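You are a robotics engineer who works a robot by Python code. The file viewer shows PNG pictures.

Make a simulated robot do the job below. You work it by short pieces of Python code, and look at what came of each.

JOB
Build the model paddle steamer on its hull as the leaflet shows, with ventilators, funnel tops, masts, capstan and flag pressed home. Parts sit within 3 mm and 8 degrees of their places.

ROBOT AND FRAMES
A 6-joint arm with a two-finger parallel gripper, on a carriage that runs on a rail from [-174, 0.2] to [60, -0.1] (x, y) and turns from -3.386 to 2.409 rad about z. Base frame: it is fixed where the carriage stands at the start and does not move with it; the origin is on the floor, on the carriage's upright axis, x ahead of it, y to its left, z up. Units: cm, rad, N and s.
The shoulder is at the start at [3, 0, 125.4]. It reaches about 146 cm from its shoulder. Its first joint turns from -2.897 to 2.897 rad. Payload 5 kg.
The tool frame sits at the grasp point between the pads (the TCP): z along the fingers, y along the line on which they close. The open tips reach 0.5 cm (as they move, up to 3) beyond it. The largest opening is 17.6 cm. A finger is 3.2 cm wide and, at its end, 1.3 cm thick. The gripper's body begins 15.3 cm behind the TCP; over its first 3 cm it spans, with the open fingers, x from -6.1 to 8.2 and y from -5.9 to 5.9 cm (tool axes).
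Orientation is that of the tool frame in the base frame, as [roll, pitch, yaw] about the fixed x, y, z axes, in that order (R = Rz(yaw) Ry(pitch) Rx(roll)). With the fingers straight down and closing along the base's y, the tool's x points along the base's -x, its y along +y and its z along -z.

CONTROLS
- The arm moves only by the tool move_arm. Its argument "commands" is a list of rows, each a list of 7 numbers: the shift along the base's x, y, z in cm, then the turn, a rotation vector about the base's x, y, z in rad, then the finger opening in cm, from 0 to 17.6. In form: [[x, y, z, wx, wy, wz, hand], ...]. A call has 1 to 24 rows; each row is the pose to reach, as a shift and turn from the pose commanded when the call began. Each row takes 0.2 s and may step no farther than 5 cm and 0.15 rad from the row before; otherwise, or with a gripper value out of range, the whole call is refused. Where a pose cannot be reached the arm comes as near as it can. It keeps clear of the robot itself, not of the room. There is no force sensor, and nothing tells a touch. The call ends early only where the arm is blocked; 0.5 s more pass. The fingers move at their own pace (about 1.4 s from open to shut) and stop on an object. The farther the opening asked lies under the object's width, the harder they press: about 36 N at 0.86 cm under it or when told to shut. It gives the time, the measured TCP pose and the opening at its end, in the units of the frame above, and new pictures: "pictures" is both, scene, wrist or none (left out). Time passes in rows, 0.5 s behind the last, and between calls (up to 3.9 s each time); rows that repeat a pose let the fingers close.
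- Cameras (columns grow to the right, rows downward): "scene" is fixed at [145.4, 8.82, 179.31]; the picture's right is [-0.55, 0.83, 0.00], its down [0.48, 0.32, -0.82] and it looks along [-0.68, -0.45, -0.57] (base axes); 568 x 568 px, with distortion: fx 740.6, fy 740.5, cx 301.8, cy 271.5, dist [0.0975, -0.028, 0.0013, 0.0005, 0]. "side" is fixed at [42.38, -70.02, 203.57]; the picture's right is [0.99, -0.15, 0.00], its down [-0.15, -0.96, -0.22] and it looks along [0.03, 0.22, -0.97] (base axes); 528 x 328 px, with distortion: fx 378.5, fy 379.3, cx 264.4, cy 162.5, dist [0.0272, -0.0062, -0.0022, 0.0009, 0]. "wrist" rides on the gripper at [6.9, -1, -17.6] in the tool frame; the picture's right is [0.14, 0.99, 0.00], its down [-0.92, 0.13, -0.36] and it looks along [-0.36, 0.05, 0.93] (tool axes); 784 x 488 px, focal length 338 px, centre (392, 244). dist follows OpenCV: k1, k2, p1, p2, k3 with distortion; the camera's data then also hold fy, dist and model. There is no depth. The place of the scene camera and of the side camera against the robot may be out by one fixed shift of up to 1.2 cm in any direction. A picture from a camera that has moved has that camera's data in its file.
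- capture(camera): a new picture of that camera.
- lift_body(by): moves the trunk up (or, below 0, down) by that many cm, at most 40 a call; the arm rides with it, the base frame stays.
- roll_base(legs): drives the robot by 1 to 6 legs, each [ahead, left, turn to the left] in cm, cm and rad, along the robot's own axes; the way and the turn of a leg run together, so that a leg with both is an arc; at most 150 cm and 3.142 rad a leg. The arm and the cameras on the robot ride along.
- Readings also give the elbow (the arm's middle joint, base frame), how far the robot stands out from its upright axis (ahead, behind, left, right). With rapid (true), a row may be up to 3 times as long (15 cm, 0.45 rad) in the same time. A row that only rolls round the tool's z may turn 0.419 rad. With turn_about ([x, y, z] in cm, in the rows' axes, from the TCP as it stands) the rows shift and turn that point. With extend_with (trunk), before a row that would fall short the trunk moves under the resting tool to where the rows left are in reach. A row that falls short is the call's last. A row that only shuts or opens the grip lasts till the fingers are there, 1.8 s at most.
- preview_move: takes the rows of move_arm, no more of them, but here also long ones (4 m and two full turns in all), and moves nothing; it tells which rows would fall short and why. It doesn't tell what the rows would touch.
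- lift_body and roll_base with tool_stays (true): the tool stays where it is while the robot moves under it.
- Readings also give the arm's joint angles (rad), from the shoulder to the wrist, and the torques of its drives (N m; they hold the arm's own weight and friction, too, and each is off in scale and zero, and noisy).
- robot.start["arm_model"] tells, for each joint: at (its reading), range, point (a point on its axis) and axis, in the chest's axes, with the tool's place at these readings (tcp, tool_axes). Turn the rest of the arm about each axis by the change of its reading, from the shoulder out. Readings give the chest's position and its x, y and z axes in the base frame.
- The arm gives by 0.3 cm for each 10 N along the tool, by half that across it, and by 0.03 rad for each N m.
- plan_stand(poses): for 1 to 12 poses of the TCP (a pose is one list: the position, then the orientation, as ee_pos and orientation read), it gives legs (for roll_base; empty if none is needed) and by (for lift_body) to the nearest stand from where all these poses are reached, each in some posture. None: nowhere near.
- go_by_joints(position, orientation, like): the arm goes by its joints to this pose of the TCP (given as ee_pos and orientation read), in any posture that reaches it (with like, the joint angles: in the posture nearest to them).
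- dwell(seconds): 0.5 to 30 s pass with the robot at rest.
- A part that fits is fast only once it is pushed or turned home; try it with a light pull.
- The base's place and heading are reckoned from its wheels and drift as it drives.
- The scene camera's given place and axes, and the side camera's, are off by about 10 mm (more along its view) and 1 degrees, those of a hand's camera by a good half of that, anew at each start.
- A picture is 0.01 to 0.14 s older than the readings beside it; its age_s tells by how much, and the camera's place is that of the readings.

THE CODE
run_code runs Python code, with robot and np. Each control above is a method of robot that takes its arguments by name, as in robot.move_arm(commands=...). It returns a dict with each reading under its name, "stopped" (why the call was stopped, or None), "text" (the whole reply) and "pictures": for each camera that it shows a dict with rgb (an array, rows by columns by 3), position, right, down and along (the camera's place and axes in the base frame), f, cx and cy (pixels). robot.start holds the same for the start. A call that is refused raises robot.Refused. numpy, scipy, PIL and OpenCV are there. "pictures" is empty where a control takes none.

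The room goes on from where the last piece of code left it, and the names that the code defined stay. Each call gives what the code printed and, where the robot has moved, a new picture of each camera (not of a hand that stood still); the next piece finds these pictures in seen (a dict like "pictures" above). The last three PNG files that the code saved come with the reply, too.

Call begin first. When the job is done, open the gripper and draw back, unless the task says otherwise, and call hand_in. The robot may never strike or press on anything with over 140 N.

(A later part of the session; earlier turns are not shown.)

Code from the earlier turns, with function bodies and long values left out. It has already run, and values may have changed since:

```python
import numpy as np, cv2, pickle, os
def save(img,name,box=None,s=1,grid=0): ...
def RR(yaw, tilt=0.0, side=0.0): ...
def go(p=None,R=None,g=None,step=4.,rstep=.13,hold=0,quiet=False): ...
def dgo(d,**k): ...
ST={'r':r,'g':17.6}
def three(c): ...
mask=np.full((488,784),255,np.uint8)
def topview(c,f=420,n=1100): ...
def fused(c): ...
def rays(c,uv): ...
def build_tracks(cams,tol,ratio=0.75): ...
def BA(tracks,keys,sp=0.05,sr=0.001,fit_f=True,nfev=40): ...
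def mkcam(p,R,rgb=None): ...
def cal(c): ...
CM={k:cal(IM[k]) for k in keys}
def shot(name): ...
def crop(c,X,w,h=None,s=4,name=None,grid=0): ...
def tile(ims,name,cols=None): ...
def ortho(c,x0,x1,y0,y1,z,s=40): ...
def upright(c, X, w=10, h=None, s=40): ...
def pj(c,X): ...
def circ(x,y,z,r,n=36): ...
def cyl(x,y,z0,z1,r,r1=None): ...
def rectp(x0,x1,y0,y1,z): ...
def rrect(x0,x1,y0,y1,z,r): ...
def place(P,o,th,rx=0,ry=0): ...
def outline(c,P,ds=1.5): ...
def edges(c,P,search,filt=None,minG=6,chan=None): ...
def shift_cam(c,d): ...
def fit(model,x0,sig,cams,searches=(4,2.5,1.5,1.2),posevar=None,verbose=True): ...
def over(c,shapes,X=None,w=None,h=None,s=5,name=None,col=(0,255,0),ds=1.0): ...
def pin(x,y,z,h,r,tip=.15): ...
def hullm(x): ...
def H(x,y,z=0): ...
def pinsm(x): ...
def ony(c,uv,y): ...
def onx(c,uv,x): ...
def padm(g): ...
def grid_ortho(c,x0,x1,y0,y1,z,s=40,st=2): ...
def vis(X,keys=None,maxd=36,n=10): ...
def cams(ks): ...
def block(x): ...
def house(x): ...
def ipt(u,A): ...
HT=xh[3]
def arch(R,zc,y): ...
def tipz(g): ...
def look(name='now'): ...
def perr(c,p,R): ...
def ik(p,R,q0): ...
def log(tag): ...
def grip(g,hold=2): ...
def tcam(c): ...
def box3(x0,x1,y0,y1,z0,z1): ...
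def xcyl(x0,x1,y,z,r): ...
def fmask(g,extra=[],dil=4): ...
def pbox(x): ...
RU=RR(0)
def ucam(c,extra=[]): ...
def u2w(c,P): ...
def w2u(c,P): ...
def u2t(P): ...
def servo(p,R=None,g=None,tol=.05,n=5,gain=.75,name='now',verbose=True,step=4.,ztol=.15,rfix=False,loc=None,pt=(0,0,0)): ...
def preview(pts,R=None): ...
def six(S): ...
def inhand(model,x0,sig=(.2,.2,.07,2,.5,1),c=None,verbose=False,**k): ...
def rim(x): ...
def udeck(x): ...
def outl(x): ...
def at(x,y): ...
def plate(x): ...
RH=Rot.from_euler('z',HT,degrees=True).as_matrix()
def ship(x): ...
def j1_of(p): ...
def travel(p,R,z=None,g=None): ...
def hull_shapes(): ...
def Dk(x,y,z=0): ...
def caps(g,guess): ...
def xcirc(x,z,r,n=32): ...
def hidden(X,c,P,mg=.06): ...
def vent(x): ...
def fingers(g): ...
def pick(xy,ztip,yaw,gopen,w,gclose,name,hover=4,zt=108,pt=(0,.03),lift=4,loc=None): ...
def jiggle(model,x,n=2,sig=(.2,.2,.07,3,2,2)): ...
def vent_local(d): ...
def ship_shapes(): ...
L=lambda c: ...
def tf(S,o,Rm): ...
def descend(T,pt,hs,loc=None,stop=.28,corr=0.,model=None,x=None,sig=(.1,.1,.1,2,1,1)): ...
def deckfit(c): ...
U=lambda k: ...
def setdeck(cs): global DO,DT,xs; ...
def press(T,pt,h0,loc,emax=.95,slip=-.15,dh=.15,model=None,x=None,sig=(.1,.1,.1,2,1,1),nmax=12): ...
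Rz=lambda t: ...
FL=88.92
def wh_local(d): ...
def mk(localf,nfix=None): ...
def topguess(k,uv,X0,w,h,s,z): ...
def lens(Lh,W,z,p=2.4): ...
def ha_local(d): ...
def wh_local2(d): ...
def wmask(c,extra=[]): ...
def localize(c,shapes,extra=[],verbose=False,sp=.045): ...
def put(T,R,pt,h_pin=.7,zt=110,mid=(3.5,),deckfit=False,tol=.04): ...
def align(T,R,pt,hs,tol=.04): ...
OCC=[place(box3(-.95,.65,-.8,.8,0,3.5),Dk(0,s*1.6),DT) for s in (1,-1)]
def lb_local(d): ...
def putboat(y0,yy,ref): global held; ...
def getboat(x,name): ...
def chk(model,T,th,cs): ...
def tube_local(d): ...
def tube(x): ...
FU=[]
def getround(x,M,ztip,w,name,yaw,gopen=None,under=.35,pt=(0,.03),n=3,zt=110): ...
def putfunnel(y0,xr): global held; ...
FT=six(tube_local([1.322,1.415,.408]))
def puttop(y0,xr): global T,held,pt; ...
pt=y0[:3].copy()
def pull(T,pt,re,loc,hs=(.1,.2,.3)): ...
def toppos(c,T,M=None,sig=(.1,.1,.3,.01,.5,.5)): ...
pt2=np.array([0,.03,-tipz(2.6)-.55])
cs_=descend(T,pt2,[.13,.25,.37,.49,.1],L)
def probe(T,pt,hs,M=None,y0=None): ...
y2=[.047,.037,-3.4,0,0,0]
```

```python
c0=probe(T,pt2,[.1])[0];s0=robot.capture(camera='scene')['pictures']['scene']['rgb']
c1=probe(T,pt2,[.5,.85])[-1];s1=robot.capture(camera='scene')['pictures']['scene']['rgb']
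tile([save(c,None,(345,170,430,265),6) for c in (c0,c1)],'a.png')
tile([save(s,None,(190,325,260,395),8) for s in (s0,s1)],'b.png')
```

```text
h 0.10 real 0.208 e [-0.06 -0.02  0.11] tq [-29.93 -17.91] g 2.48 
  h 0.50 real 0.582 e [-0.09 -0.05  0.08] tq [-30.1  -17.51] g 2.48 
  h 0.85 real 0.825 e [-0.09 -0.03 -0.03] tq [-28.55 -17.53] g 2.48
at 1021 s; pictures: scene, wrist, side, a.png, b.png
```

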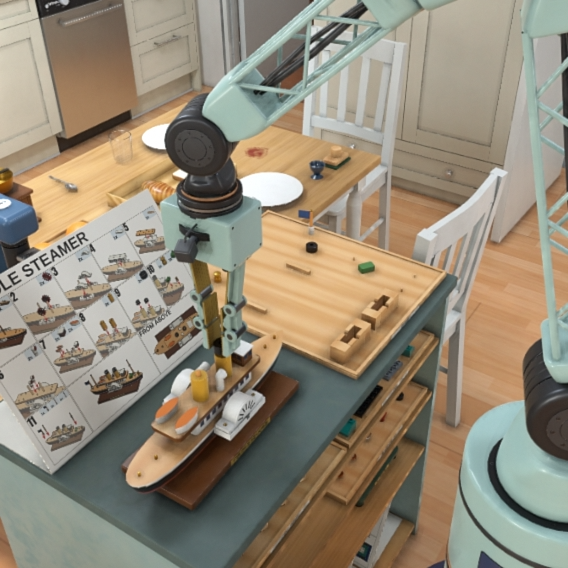

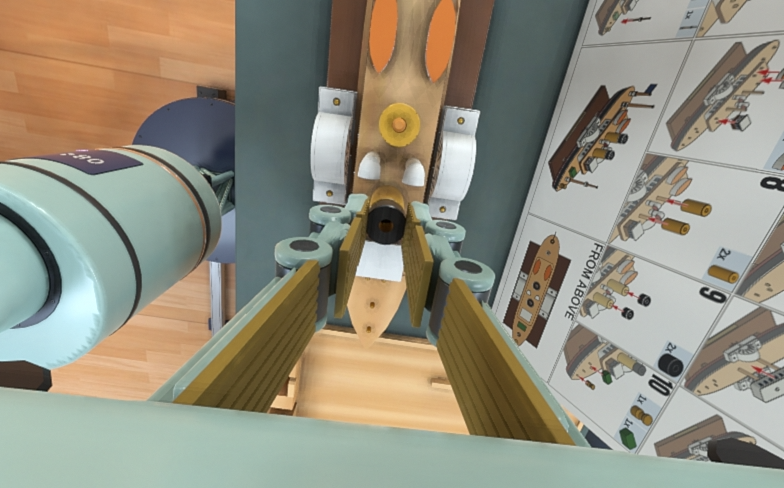

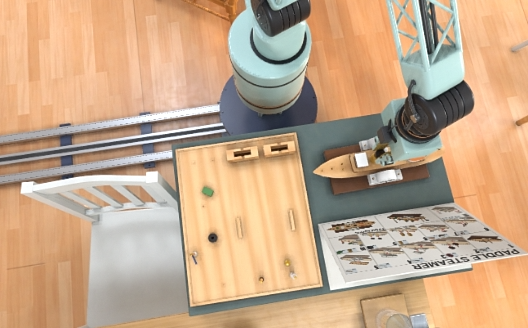

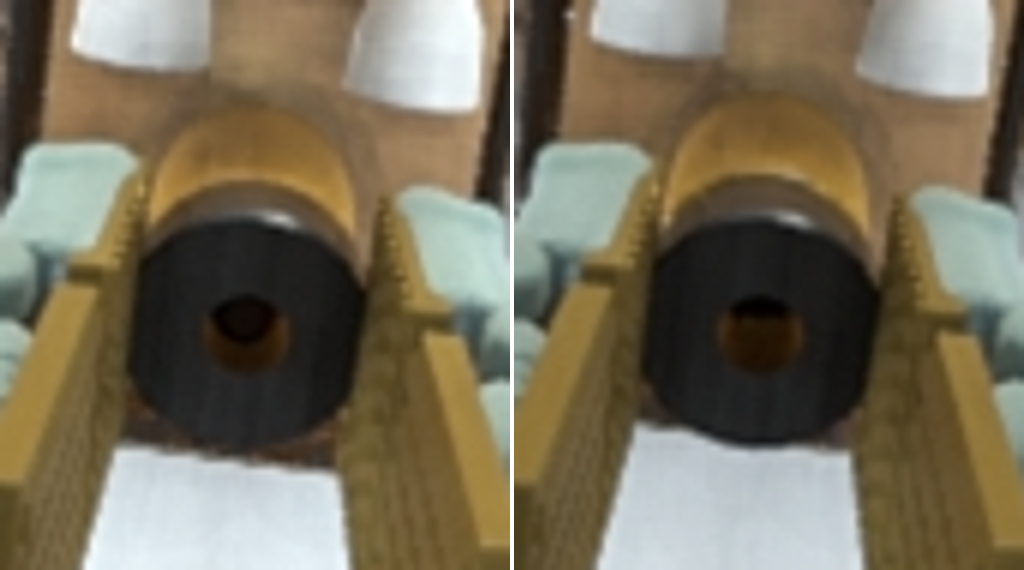

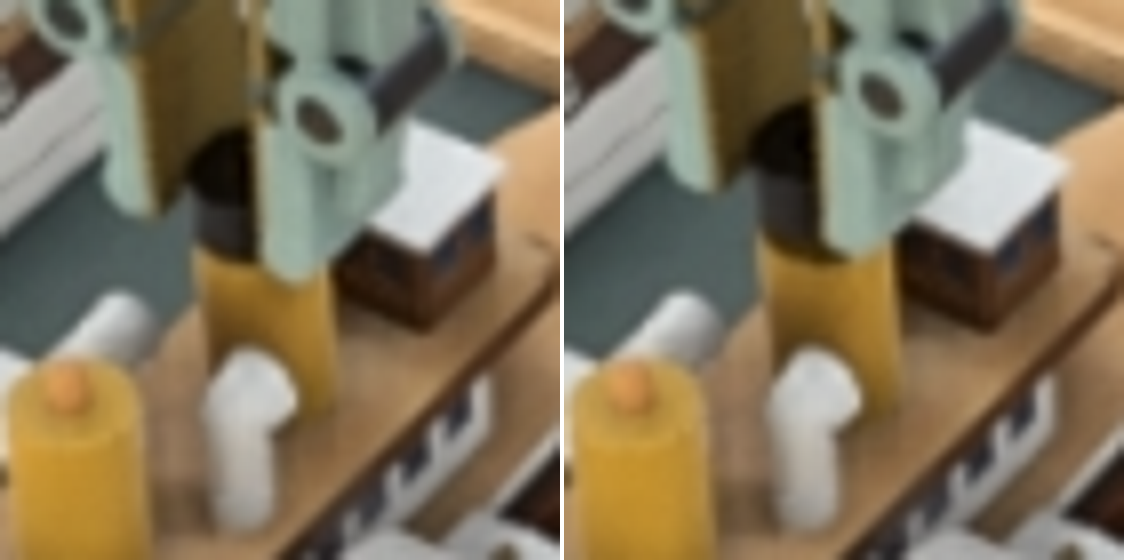

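```python
_=probe(T,pt2,[.4,.2,.05])
grip(2.9);grip(3.5);dgo([0,0,3],step=.7,quiet=True);held=[]
def survey(tag,x0=81.3,zz=108.5):
    save_=(ST['p'].copy(),ST['R'].copy(),ST['dp'].copy(),ST['dr'].copy());cs=[]
    go([x0,-49,zz+2],g=17.6,quiet=True)
    for i,(p,R) in enumerate([([x0+2,-49.3,zz],RR(0,20)),([x0,-47,zz],RR(50,25)),([x0,-48,zz],RR(90,22)),([x0-2,-48,zz],RR(130,25))]):
        go(p,R,hold=2,quiet=True);cs.append(localize(look(tag+str(i)),ship_shapes()))
    go([x0,-49,zz+2],RR(70),quiet=True)
    for c in cs: c['mask']=mask
    return cs
def ringm(r,rh):
    return lambda x:[(circ(x[0],x[1],x[2],r),{})]+([circ(x[0],x[1],x[2],rh)] if rh else [])
def heights(cs,tops=(1,0)):
    ims=[]
    for xr,t in zip((-3,3),tops):
        T0=H(xr,0,7.62+(1.5 if t else 0));m=ringm(1.322 if t else 1.27,.408 if t else 0)
        x=fit(m,T0,[.1,.1,.3],cs,verbose=False,searches=(3,2.5,1.5,1.2));print('rod',xr,'top' if t else 'funnel',np.round((x-H(xr,0,0))@RH,3),'sd',np.round(fit.sd,3))
        ims+=[over(c,m(x),x-[0,0,1],90,110,3) for c in cs]
    tile(ims,'a.png',len(cs))
sv=survey('s1_');heights(sv)
```

```text
h 0.40 real 0.494 e [-0.1  -0.06  0.09] tq [-31.23 -17.45] g 2.48 
  h 0.20 real 0.291 e [-0.03 -0.02  0.09] tq [-31.08 -17.97] g 2.48 
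  h 0.05 real 0.249 e [-0.04  0.    0.2 ] tq [-29.72 -18.97] g 2.48 
 grip 2.9 -> 2.94
 grip 3.5 -> 3.54
rod -3 top [ 0.    -0.008  9.184] sd [0.005 0.007 0.009]
rod 3 funnel [-0.018 -0.032  7.669] sd [0.006 0.008 0.011]
at 1037 s; pictures: scene, wrist, side, a.png
```

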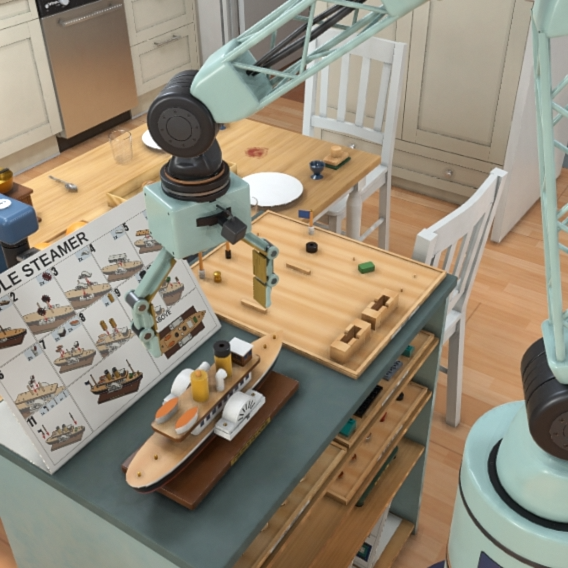

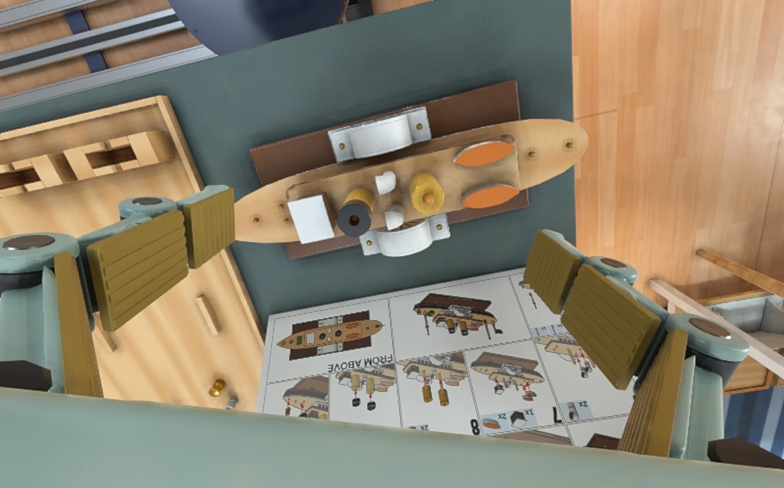

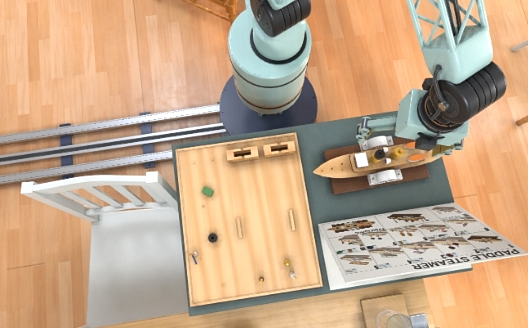

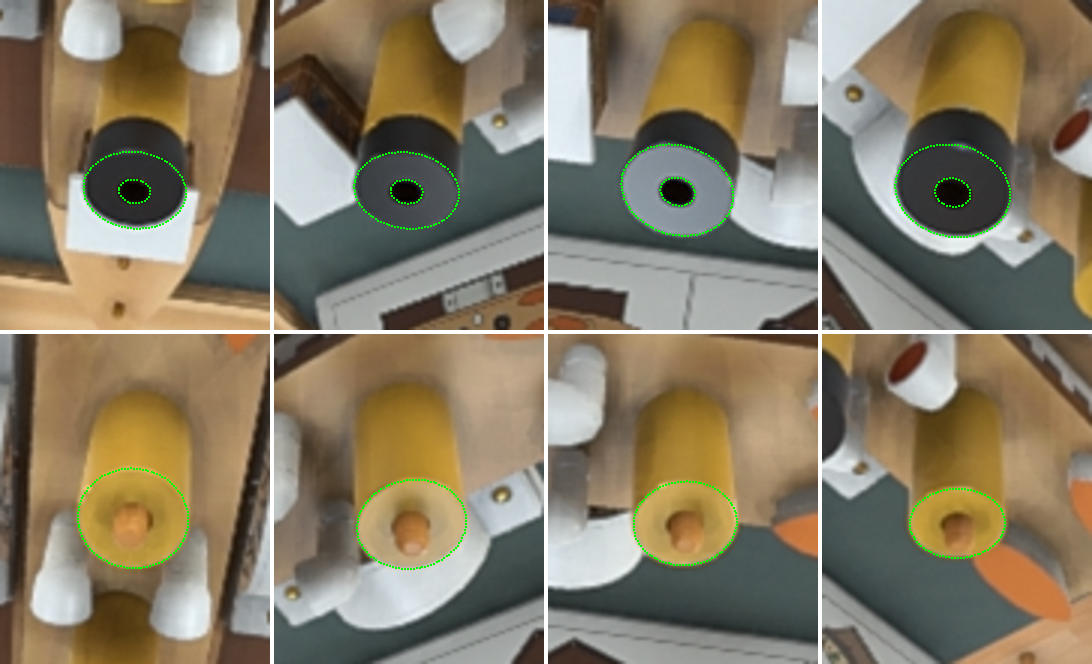

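```python
def lighttest(T,M,w,gl,yaw,ztip,hs=(.25,.5,.75),gopen=None,ptx=0,zt=110,y0z=0):
    # T: seat of the part's foot; tips go to ztip above it
    global held
    pt=np.array([ptx,.03,-tipz(w)-ztip]);R=RR(yaw);held=[u2t(cyl(ptx,0,pt[2],pt[2]+1.5,w/2+.1))]
    travel(T+[0,0,4.5]-R@RU.T@pt,R,zt,gopen or w+.9)
    servo(T+[0,0,2.2],R,loc=L,pt=pt,step=1,tol=.07,n=3,rfix=True,verbose=False)
    servo(T,loc=L,pt=pt,step=.5,tol=.045,n=6,gain=.5)
    grip(gl);out=[]
    for h in (0,)+tuple(hs):
        c=servo(T+[0,0,h],pt=pt,loc=L,n=1,step=.15,verbose=False);y=fit(M,[*pt,0,0,0] if not out else y,(.2,.2,.001,.01,.1,.1),[ucam(c)],verbose=False)
        print('  h %.2f'%h,'real %.3f'%(h+c['e'][2]),'e',np.round(c['e'],2),'tq',ST['r']['joint torques'][1],'g',c['gap'],'x in hand',np.round(y[:2],3));out.append(c)
    return pt,out
pt3,cs_=lighttest(H(-3,0,7.72),FT,2.6,2.46,HT,.35,hs=(.2,.35,.5))
tile([save(c,None,(345,170,430,265),5) for c in (cs_[0],cs_[-1])],'a.png')
```

```text
servo 5 z 102.27 e [ 0.01  0.07 -0.05] er [5.4 3.6 0.1] off [0.15 0.09 0.15] gap 3.48
 grip 2.46 -> 2.54
  h 0.00 real -0.051 e [ 0.01  0.01 -0.05] tq -30.76 g 2.54 x in hand [-0.037  0.025]
  h 0.20 real 0.125 e [ 0.06  0.01 -0.07] tq -28.59 g 2.54 x in hand [-0.05   0.035]
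  h 0.35 real 0.195 e [ 0.03  0.01 -0.16] tq -31.81 g 2.54 x in hand [-0.005  0.032]
  h 0.50 real 0.366 e [ 0.01  0.03 -0.13] tq -32.17 g 2.54 x in hand [0.057 0.018]
at 1052 s; pictures: scene, wrist, side, a.png
```

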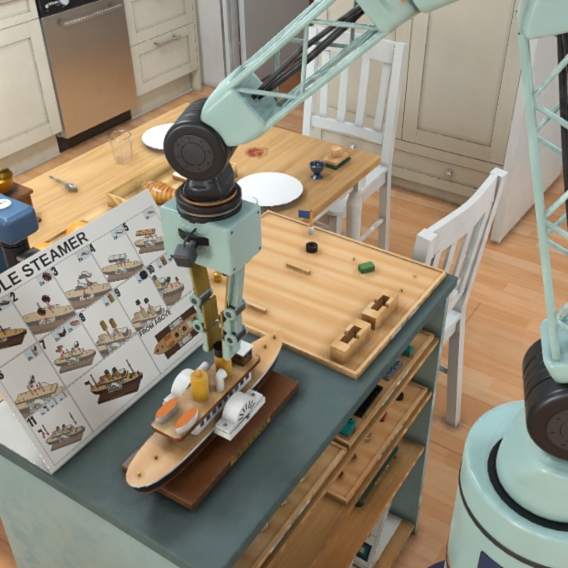

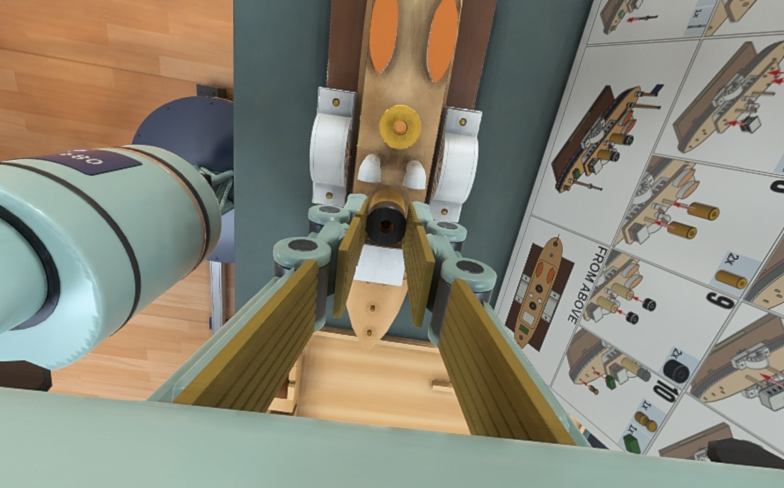

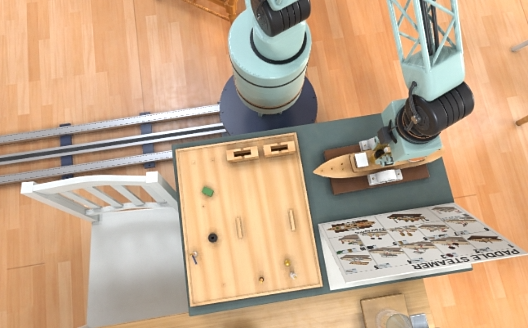

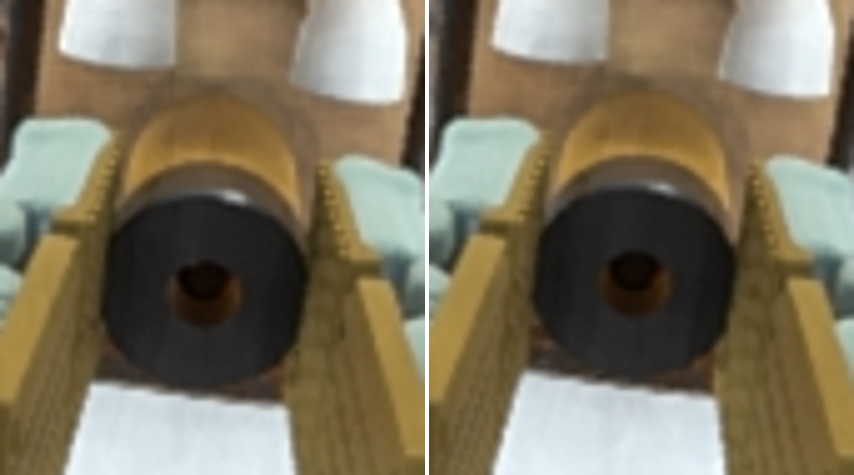

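```python
def tippress(TT,emax=1.3,hs=None,off=(0,0),R=None,verbose=True):
    global held
    held=[];ptf=np.array([off[0],.03+off[1],-tipz(0)-.2]);TT=np.array(TT,float)
    servo(TT+[0,0,.7],R,loc=L,pt=ptf,step=.5,tol=.07,n=4,verbose=False,ztol=.1)
    res=[];h=.35
    while h>-2:
        c=servo(TT+[0,0,h],pt=ptf,loc=L,n=1,step=.3,verbose=False);e=c['e'];res.append((h,h+e[2],e[0],e[1],ST['r']['joint torques'][1]))
        if e[2]>emax: break
        h-=.1 if e[2]<.45 else .2
    for hh in (h+.6,res[-1][1]-.25):
        c=servo(TT+[0,0,hh],pt=ptf,loc=L,n=1,step=.3,verbose=False);e=c['e'];res.append((hh,hh+e[2],e[0],e[1],ST['r']['joint torques'][1]))
    res=np.array(res);print('cmd ',' '.join('%5.2f'%v for v in res[:,0]));print('real',' '.join('%5.2f'%v for v in res[:,1]));print('tq  ',' '.join('%5.0f'%v for v in res[:,4]));print('xy',np.round(res[[0,-3],2:4],2).tolist())
    servo(TT+[0,0,1.2],pt=ptf,n=1,step=.4,verbose=False)
    return res
grip(3.5);dgo([0,0,2.2],step=.7,quiet=True);grip(0)
res=tippress(H(-3,0,9.184),emax=1.5)
dgo([0,0,3],quiet=True)
sv=survey('s2_');heights(sv)
```

```text
grip 3.5 -> 3.5
 grip 0 -> 0.02
cmd   0.35  0.25  0.15  0.05 -0.05 -0.15 -0.25 -0.35 -0.45 -0.55 -0.65 -0.85 -1.05 -1.25 -1.45 -1.65 -1.05 -0.38
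real  0.30  0.19  0.10  0.10 -0.04 -0.12 -0.13 -0.14 -0.14 -0.14 -0.13 -0.13 -0.13 -0.14 -0.13 -0.13 -0.13 -0.13
tq     -30   -31   -30   -30   -30   -32   -29   -27   -27   -25   -25   -22   -16   -14   -13   -11   -16   -27
xy [[0.02, -0.04], [-0.08, -0.07]]
STOPPED t: 1081.1
ee_pos: [79.79, -48.16, 108.46]
orientation: [3.14, 0.417, 2.066]
finger_gap: 17.56
joint angles: [1.203, -0.035, 0.0, 2.384, 0.131, 0.38, -0.229]
joint torques: [2.9, -18.81, -1.11, -19.83, 0.41, -0.77, -0.57]
elbow: [60.08, -1.9, 169.02]
out of reach, approached as far as the arm can: row 5 (row 5: the arm would meet the robot's body; short by 0.3 cm and 0.087 rad)
joints allow a turn about the tool's z of: [3.142, -2.793]
trunk travel left (down, up): [-0.3, 34.7]
robot x, y, heading: [55.76, -0.07, 0.016]
stands out: [33.2, 253.2, 33.9, 54.4]
chest position: [55.96, 0.01, 103.62]
chest axes: [[1.0, 0.0095, 0.0001], [-0.0095, 1.0, 0.0], [-0.0001, 0.0, 1.0]]
Traceback (most recent call last):
  File "code96", line 18, in <module>
    sv=survey('s2_');heights(sv)
  File "code94", line 7, in survey
    go(p,R,hold=2,quiet=True);cs.append(localize(look(tag+str(i)),ship_shapes()))
    ~~^^^^^^^^^^^^^^^^^^^^^^^
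RuntimeError: stopped
at 1081 s; pictures: scene, wrist, side
```

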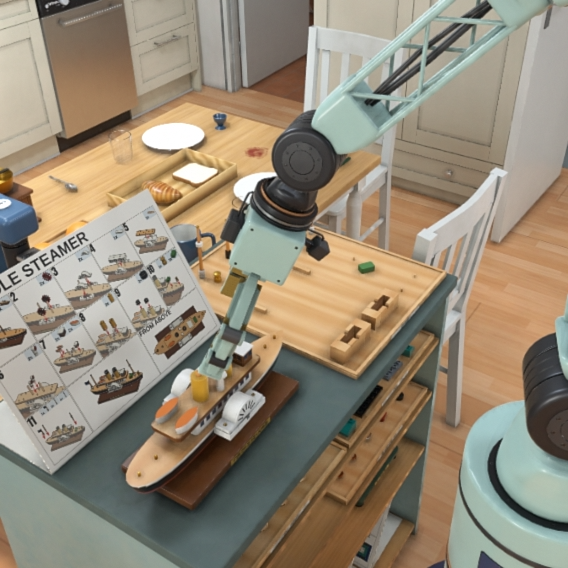

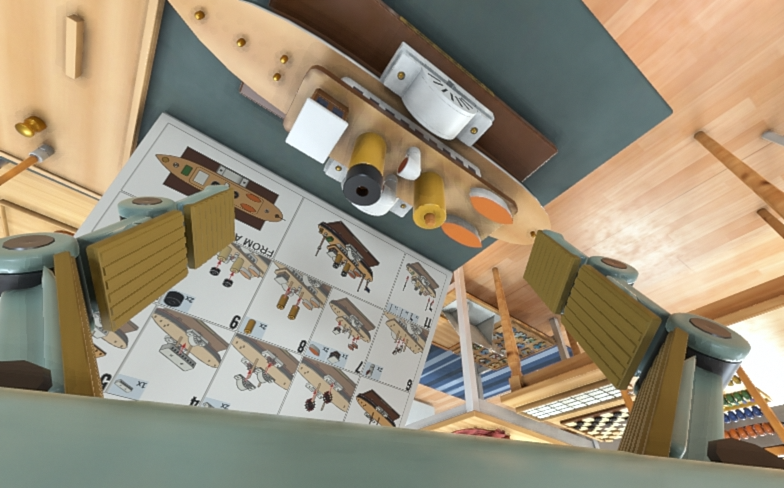

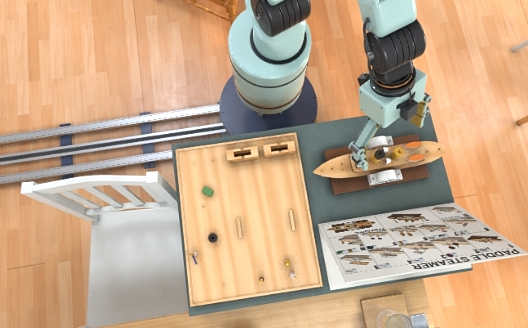

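```python
import inspect
go([80,-49,112],RR(100),17.6,quiet=True)
travel([36,-58,110],RR(90),112,17.6)
go(hold=2,quiet=True)
c=look('r0');save(c,'a.png',s=1.5)
print(FU)
```

```text
[array([ 31.605, -57.355,  88.907,   1.268,   4.464,   0.427]), array([ 43.623, -70.064,  88.925,   1.271,   4.476,   0.425]), array([ 32.276, -42.55 ,  88.917,   1.323,   1.421,   0.408]), array([ 28.625, -63.809,  88.918,   1.321,   1.41 ,   0.407])]
at 1087 s; pictures: scene, wrist, side, a.png
```

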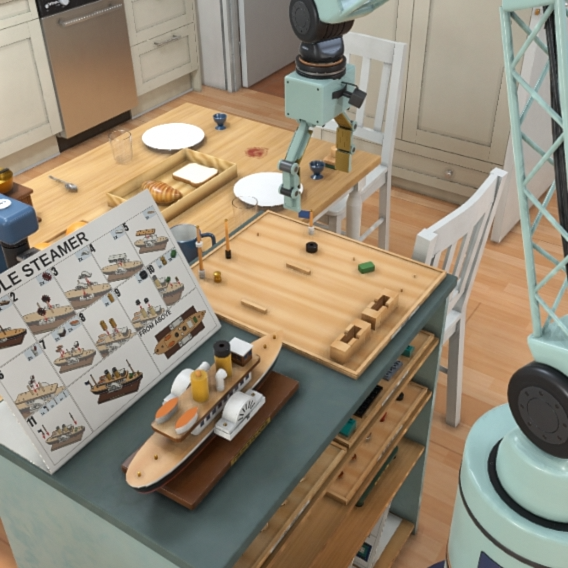

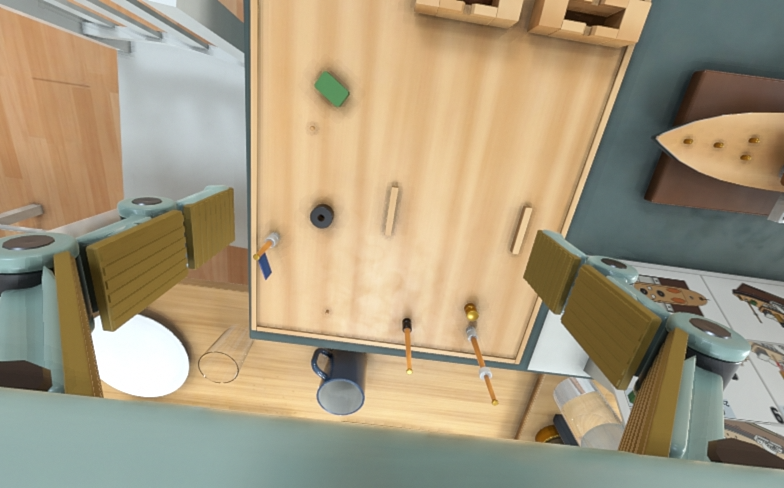

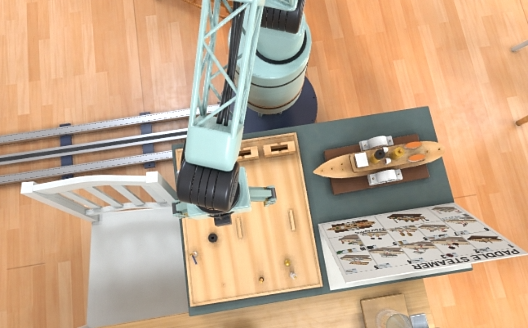

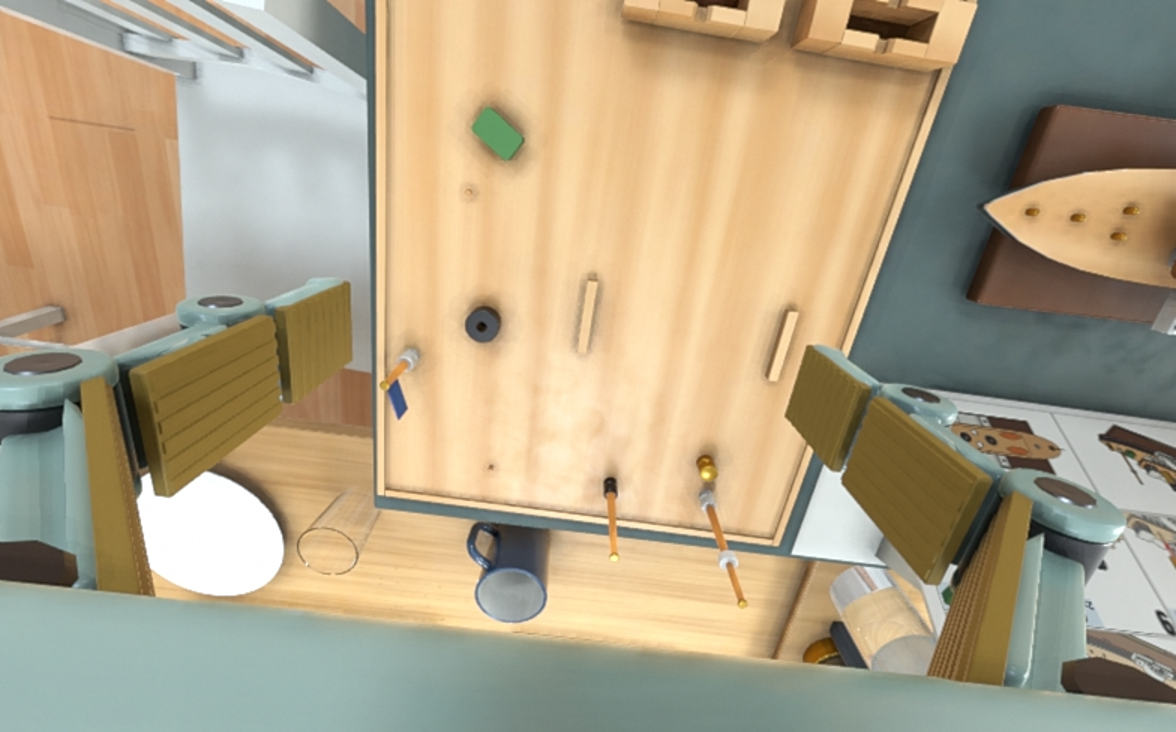

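```python
y0=getround(FU[3],FT,FL+.3,2.64,'c2',20,gopen=3.5)
```

```text
servo 2 z 95.97 e [-0.05  0.02 -0.05] er [-0.3  0.5 -1.3] off [ 0.   -0.07 -0.21] gap 3.57
 servo 1 z 92.97 e [-0.04  0.04  0.01] er [ 0.1 -0.2 -2.5] off [ 0.   -0.18  0.04] gap 3.52
 servo 1 z 91.97 e [-0.02  0.05  0.02] er [ 0.1 -0.2 -1.9] off [ 0.   -0.22  0.04] gap 3.55
 grip 2.99 -> 2.98
 grip 2.29 -> 2.67
[-0.001 -0.02  -3.069]
  inhand [-0.036  0.081 -3.052 -0.    -0.018 -0.084] gap 3.55
  inhand [-0.048  0.024 -3.053 -0.    -0.03  -0.084] gap 2.67
  inhand [-0.001  0.033 -2.956 -0.    -0.12  -0.562] gap 2.67
  inhand [ 0.012  0.026 -2.926 -0.    -0.355 -0.528] gap 2.67
  inhand [ 0.01   0.026 -2.933 -0.    -0.356 -0.599] gap 2.67
at 1104 s; pictures: scene, wrist, side, a.png
```

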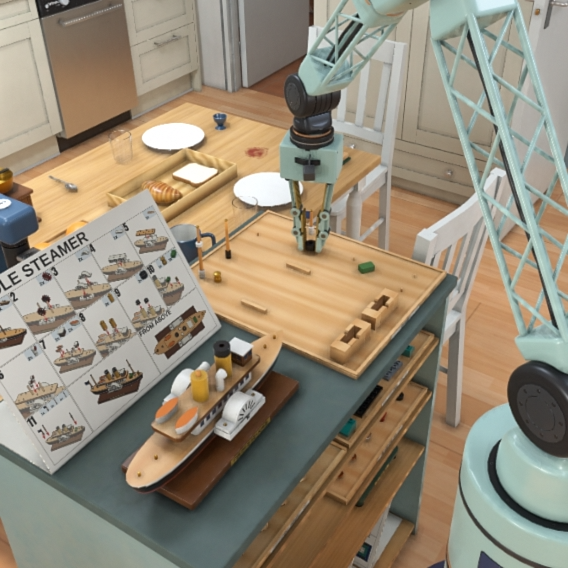

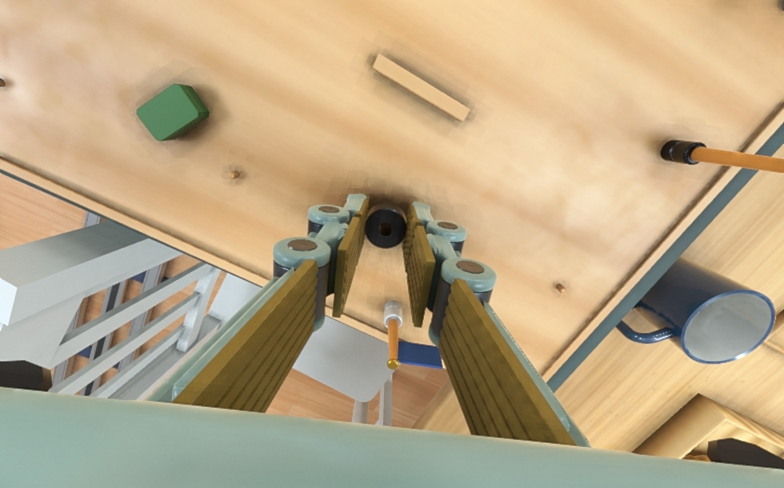

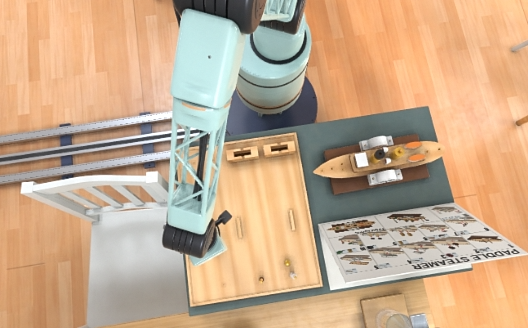

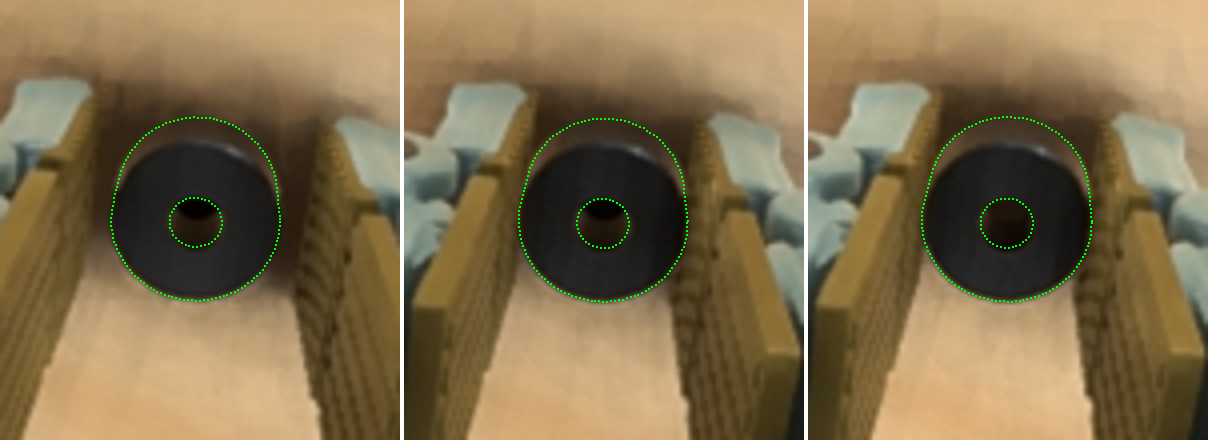

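```python
out=puttop(y0,3)
```

```text
servo 2 z 105.17 e [-0.07 -0.02 -0.02] er [ 2.4  4.4 -0.7] off [-0.04 -0.21  0.14] gap 2.58
 servo 7 z 103.57 e [ 0.   -0.06 -0.05] er [ 1.5  4.3 -0.2] off [-0.04 -0.11  0.  ] gap 2.58
  inhand [-0.042  0.034 -3.042 -0.     0.002 -0.155] gap 2.58
  h 1.15 real 1.15 e [ 0.05 -0.15 -0.  ] er [ 1.9  4.5 -0.3] g 2.58 tq [-33. -18.] hand [-0.04  0.03 -3.04 -0.   -0.08 -0.33]
  h 0.95 real 0.85 e [ 0.04 -0.06 -0.1 ] er [ 2.4  4.1 -0.3] g 2.58 tq [-32. -18.] hand [-0.01  0.05 -3.01 -0.    0.27 -1.28]
  h 0.80 real 0.71 e [ 0.08  0.03 -0.09] er [ 1.8  5.9 -0.3] g 2.58 tq [-33. -19.] hand [-0.04  0.02 -3.03 -0.   -0.62 -0.81]
  h 0.65 real 0.57 e [-0.03 -0.03 -0.08] er [ 2.5  3.9 -0.6] g 2.58 tq [-33. -18.] hand [-0.01  0.04 -2.99 -0.   -0.08 -1.63]
  h 0.50 real 0.47 e [-0.02 -0.02 -0.03] er [ 1.4  4.2 -0.3] g 2.58 tq [-33. -17.] hand [-0.03  0.03 -3.02 -0.   -0.22 -0.98]
  h 0.35 real 0.36 e [-0.02 -0.03  0.01] er [ 2.3  4.2 -0.4] g 2.58 tq [-34. -19.] hand [-0.05  0.03 -3.03  0.   -0.25 -0.67]
  h 0.20 real 0.22 e [-0.02 -0.03  0.02] er [ 2.8  4.4 -0.4] g 2.58 tq [-33. -17.] hand [-0.06  0.03 -3.04 -0.   -0.22 -0.26]
  h 0.05 real 0.18 e [0.   0.   0.13] er [1.8 4.4 0.9] g 2.58 tq [-31. -17.] hand [-0.05  0.03 -3.05 -0.   -0.13 -0.3 ]
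  h -0.10 real 0.08 e [-0.02  0.    0.18] er [-1.3  2.3  1.5] g 2.51 tq [-30. -16.] hand [-0.04  0.03 -3.03 -0.   -0.09 -0.54]
  h -0.25 real 0.01 e [-0.05 -0.01  0.26] er [-0.3  3.   0.6] g 2.51 tq [-30. -15.] hand [-0.03  0.02 -3.01  0.   -0.12 -0.86]
  contact
at 1126 s; pictures: scene, wrist, side, a.png
```

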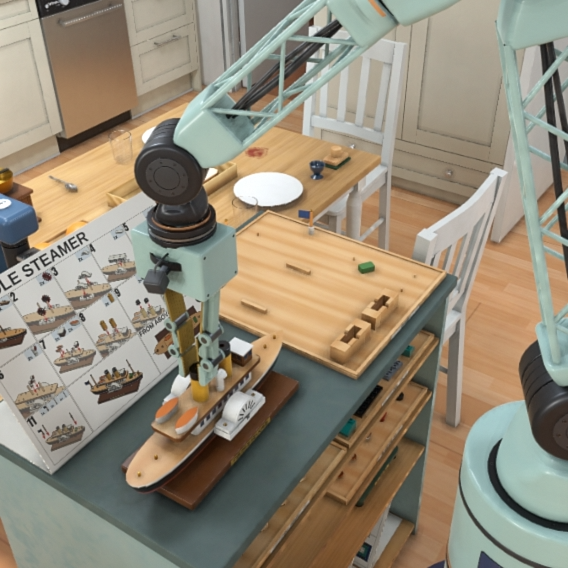

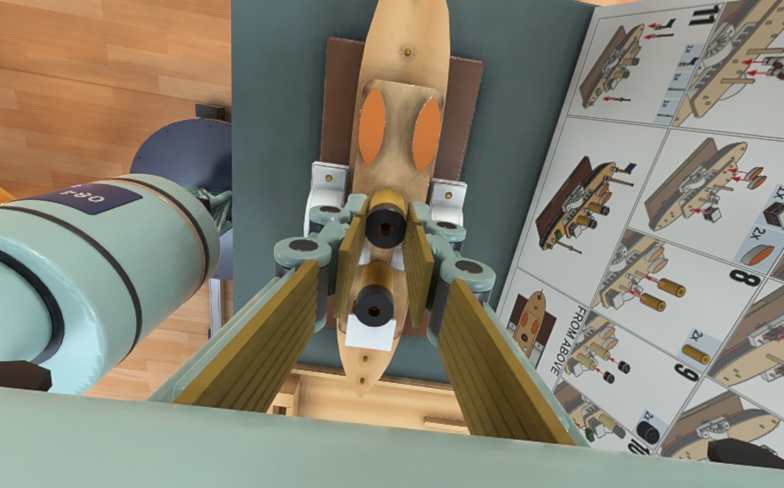

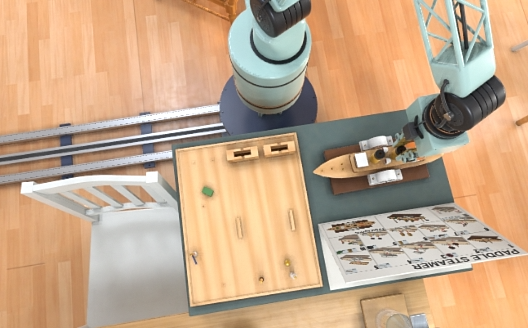

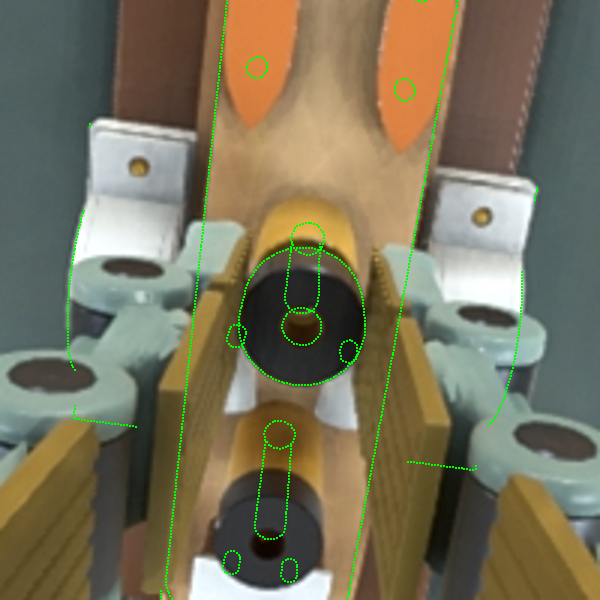

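```python
o=probe(T,pt,[-.4,-.55,-.3],FT,y0)
grip(3.5);c=L(look('rel'));print(toppos(c,T))
dgo([0,0,3],step=.6,quiet=True)
grip(0)
res=tippress(H(3,0,9.184),R=RR(HT))
```

```text
h -0.40 real -0.115 e [-0.03 -0.01  0.28] tq [-28.75 -15.45] g 2.51 [-0.106  0.018]
  h -0.55 real -0.143 e [-0.02 -0.01  0.41] tq [-27.71 -12.21] g 2.51 [-0.119  0.016]
  h -0.30 real -0.147 e [-0.02 -0.    0.15] tq [-30.07 -14.77] g 2.51 [-0.122  0.017]
 grip 3.5 -> 3.48
[ 0.01 -0.    0.19]
 grip 0 -> 0.0
cmd   0.35  0.25  0.15  0.05 -0.05 -0.15 -0.25 -0.35 -0.45 -0.55 -0.75 -0.95 -1.15 -1.35 -1.55 -0.95 -0.34
real  0.48  0.37  0.22  0.08 -0.01 -0.08 -0.08 -0.08 -0.08 -0.08 -0.08 -0.09 -0.09 -0.09 -0.09 -0.06 -0.06
tq     -32   -31   -31   -32   -33   -32   -31   -29   -28   -26   -24   -23   -17   -15   -13   -22   -29
xy [[0.0, 0.04], [-0.06, -0.01]]
at 1148 s; pictures: scene, wrist, side
```

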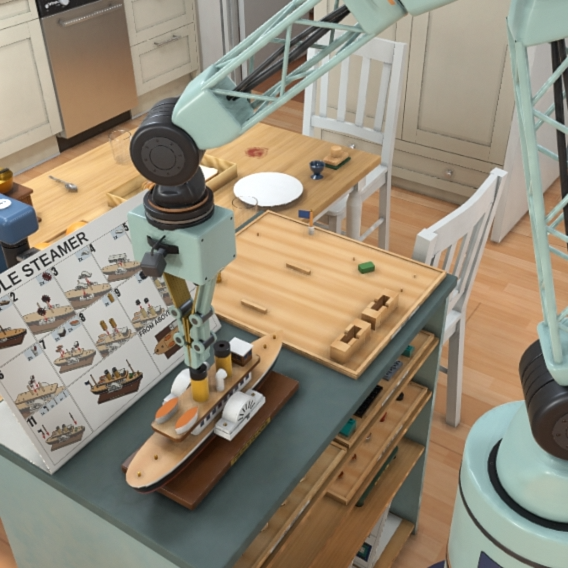

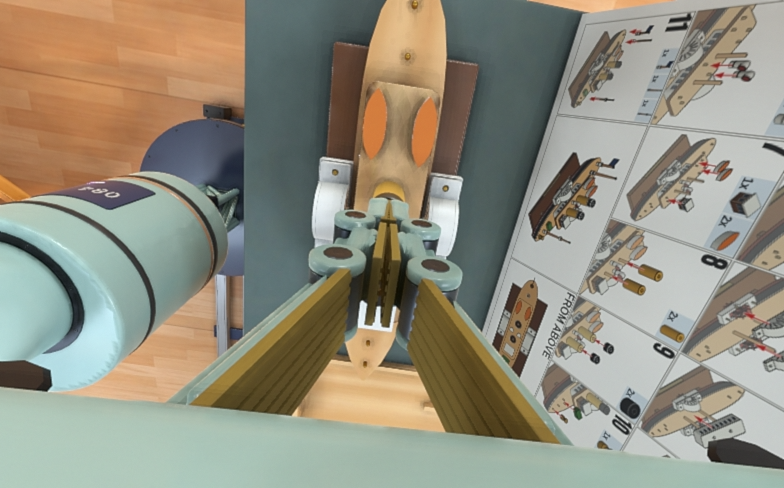

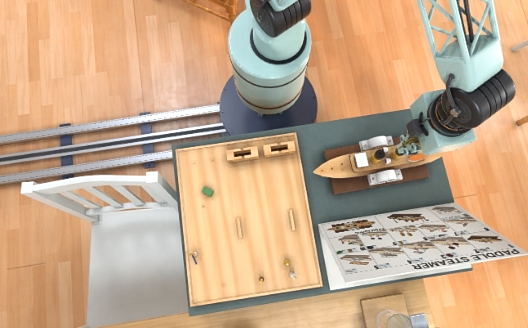

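```python
dgo([0,0,1.5],step=.6,quiet=True);grip(3.5)
Tt=H(3,0,7.72);w=2.6;ptl=np.array([0,.03,-tipz(w)-.35]);held=[u2t(cyl(0,0,ptl[2],ptl[2]+1.5,1.4))]
ptl,out=lighttest(Tt,FT,2.6,2.46,HT,.35,hs=(.2,.35,.5),zt=ST['p'][2]-.1)
tile([crop(c,Tt+[0,0,1],110,130,3) for c in out],'a.png')
```

```text
grip 3.5 -> 3.46
 servo 2 z 102.27 e [ 0.02  0.   -0.01] er [ 6.7  2.4 -0. ] off [-0.01 -0.2   0.05] gap 3.46
 grip 2.46 -> 2.52
  h 0.00 real -0.015 e [ 0.02  0.   -0.02] tq -32.39 g 2.52 x in hand [-0.048  0.026]
  h 0.20 real 0.227 e [0.02 0.   0.03] tq -32.17 g 2.52 x in hand [0.035 0.036]
  h 0.35 real 0.441 e [0.01 0.   0.09] tq -32.62 g 2.52 x in hand [0.092 0.033]
  h 0.50 real 0.497 e [ 0.02  0.01 -0.  ] tq -32.74 g 2.52 x in hand [0.117 0.035]
at 1161 s; pictures: scene, wrist, side, a.png
```

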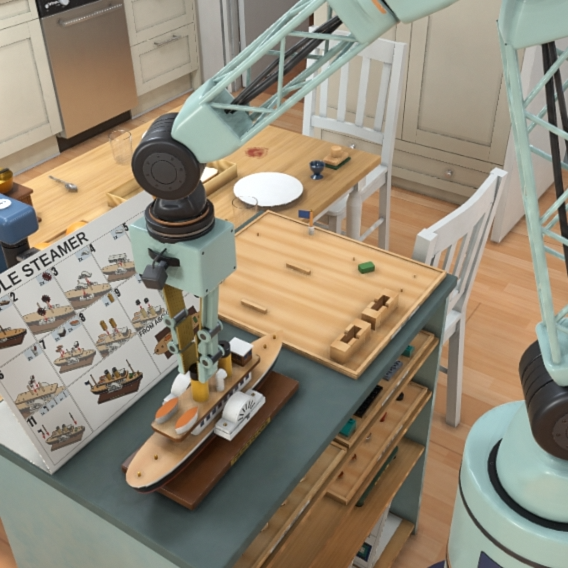

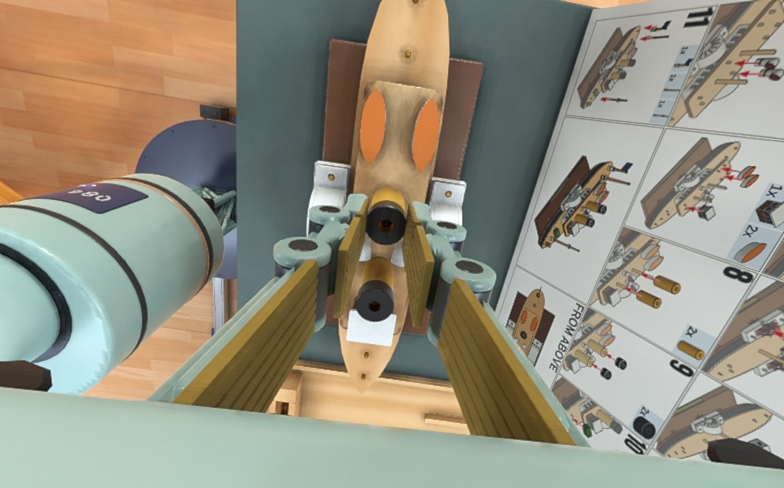

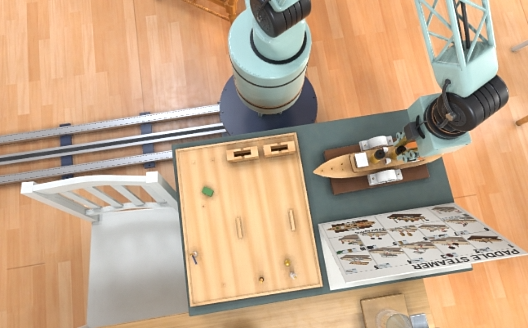

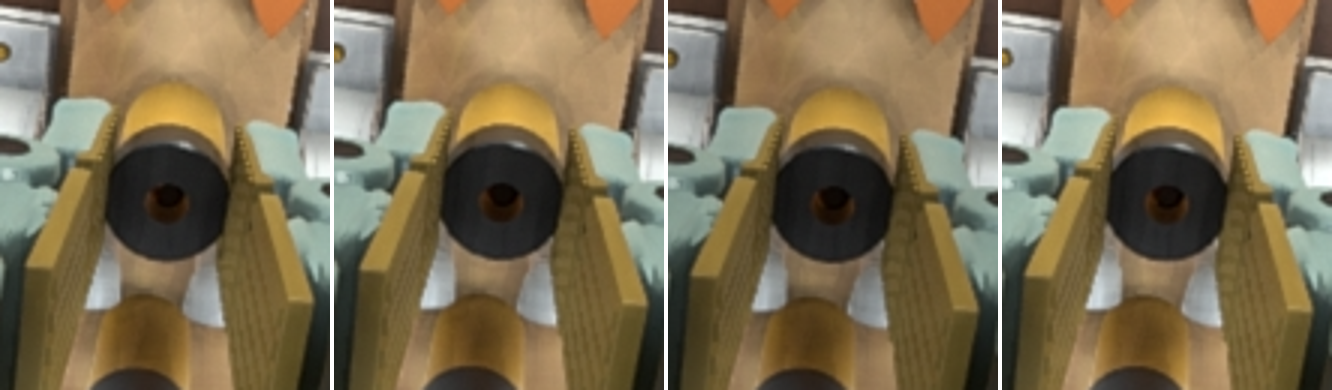

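```python
grip(3.5);dgo([0,0,2.6],step=.6,quiet=True);grip(0)
res=tippress(H(3,0,9.184),emax=1.0,R=RR(HT))
OCC.append(cyl(*H(3,0,0)[:2],H(3,0,7.6)[2],H(3,0,9.2)[2],1.33))
print(len(OCC))
dgo([0,0,3],quiet=True)
# views of the small parts
ks=[]
travel([46,-66,108],RR(90),112,17.6)
for i,(p,R) in enumerate([([46,-66,108],RR(90,0)),([46,-68,106],RR(90,20))]):
    go(p,R,hold=2,quiet=True);look('m%d'%i);ks.append('m%d'%i)
tile([save(CM[k],None) for k in ks],'a.png',1)
```

```text
grip 3.5 -> 3.51
 grip 0 -> 0.0
cmd   0.35  0.25  0.15  0.05 -0.05 -0.15 -0.25 -0.35 -0.45 -0.55 -0.75 -0.95 -1.15 -0.55 -0.32
real  0.41  0.39  0.28  0.28  0.13  0.03 -0.07 -0.07 -0.07 -0.08 -0.08 -0.08 -0.07 -0.07 -0.05
tq     -33   -32   -32   -31   -32   -33   -34   -31   -28   -28   -27   -22   -18   -27   -32
xy [[0.07, 0.02], [0.1, -0.01]]
8
at 1185 s; pictures: scene, wrist, side, a.png
```

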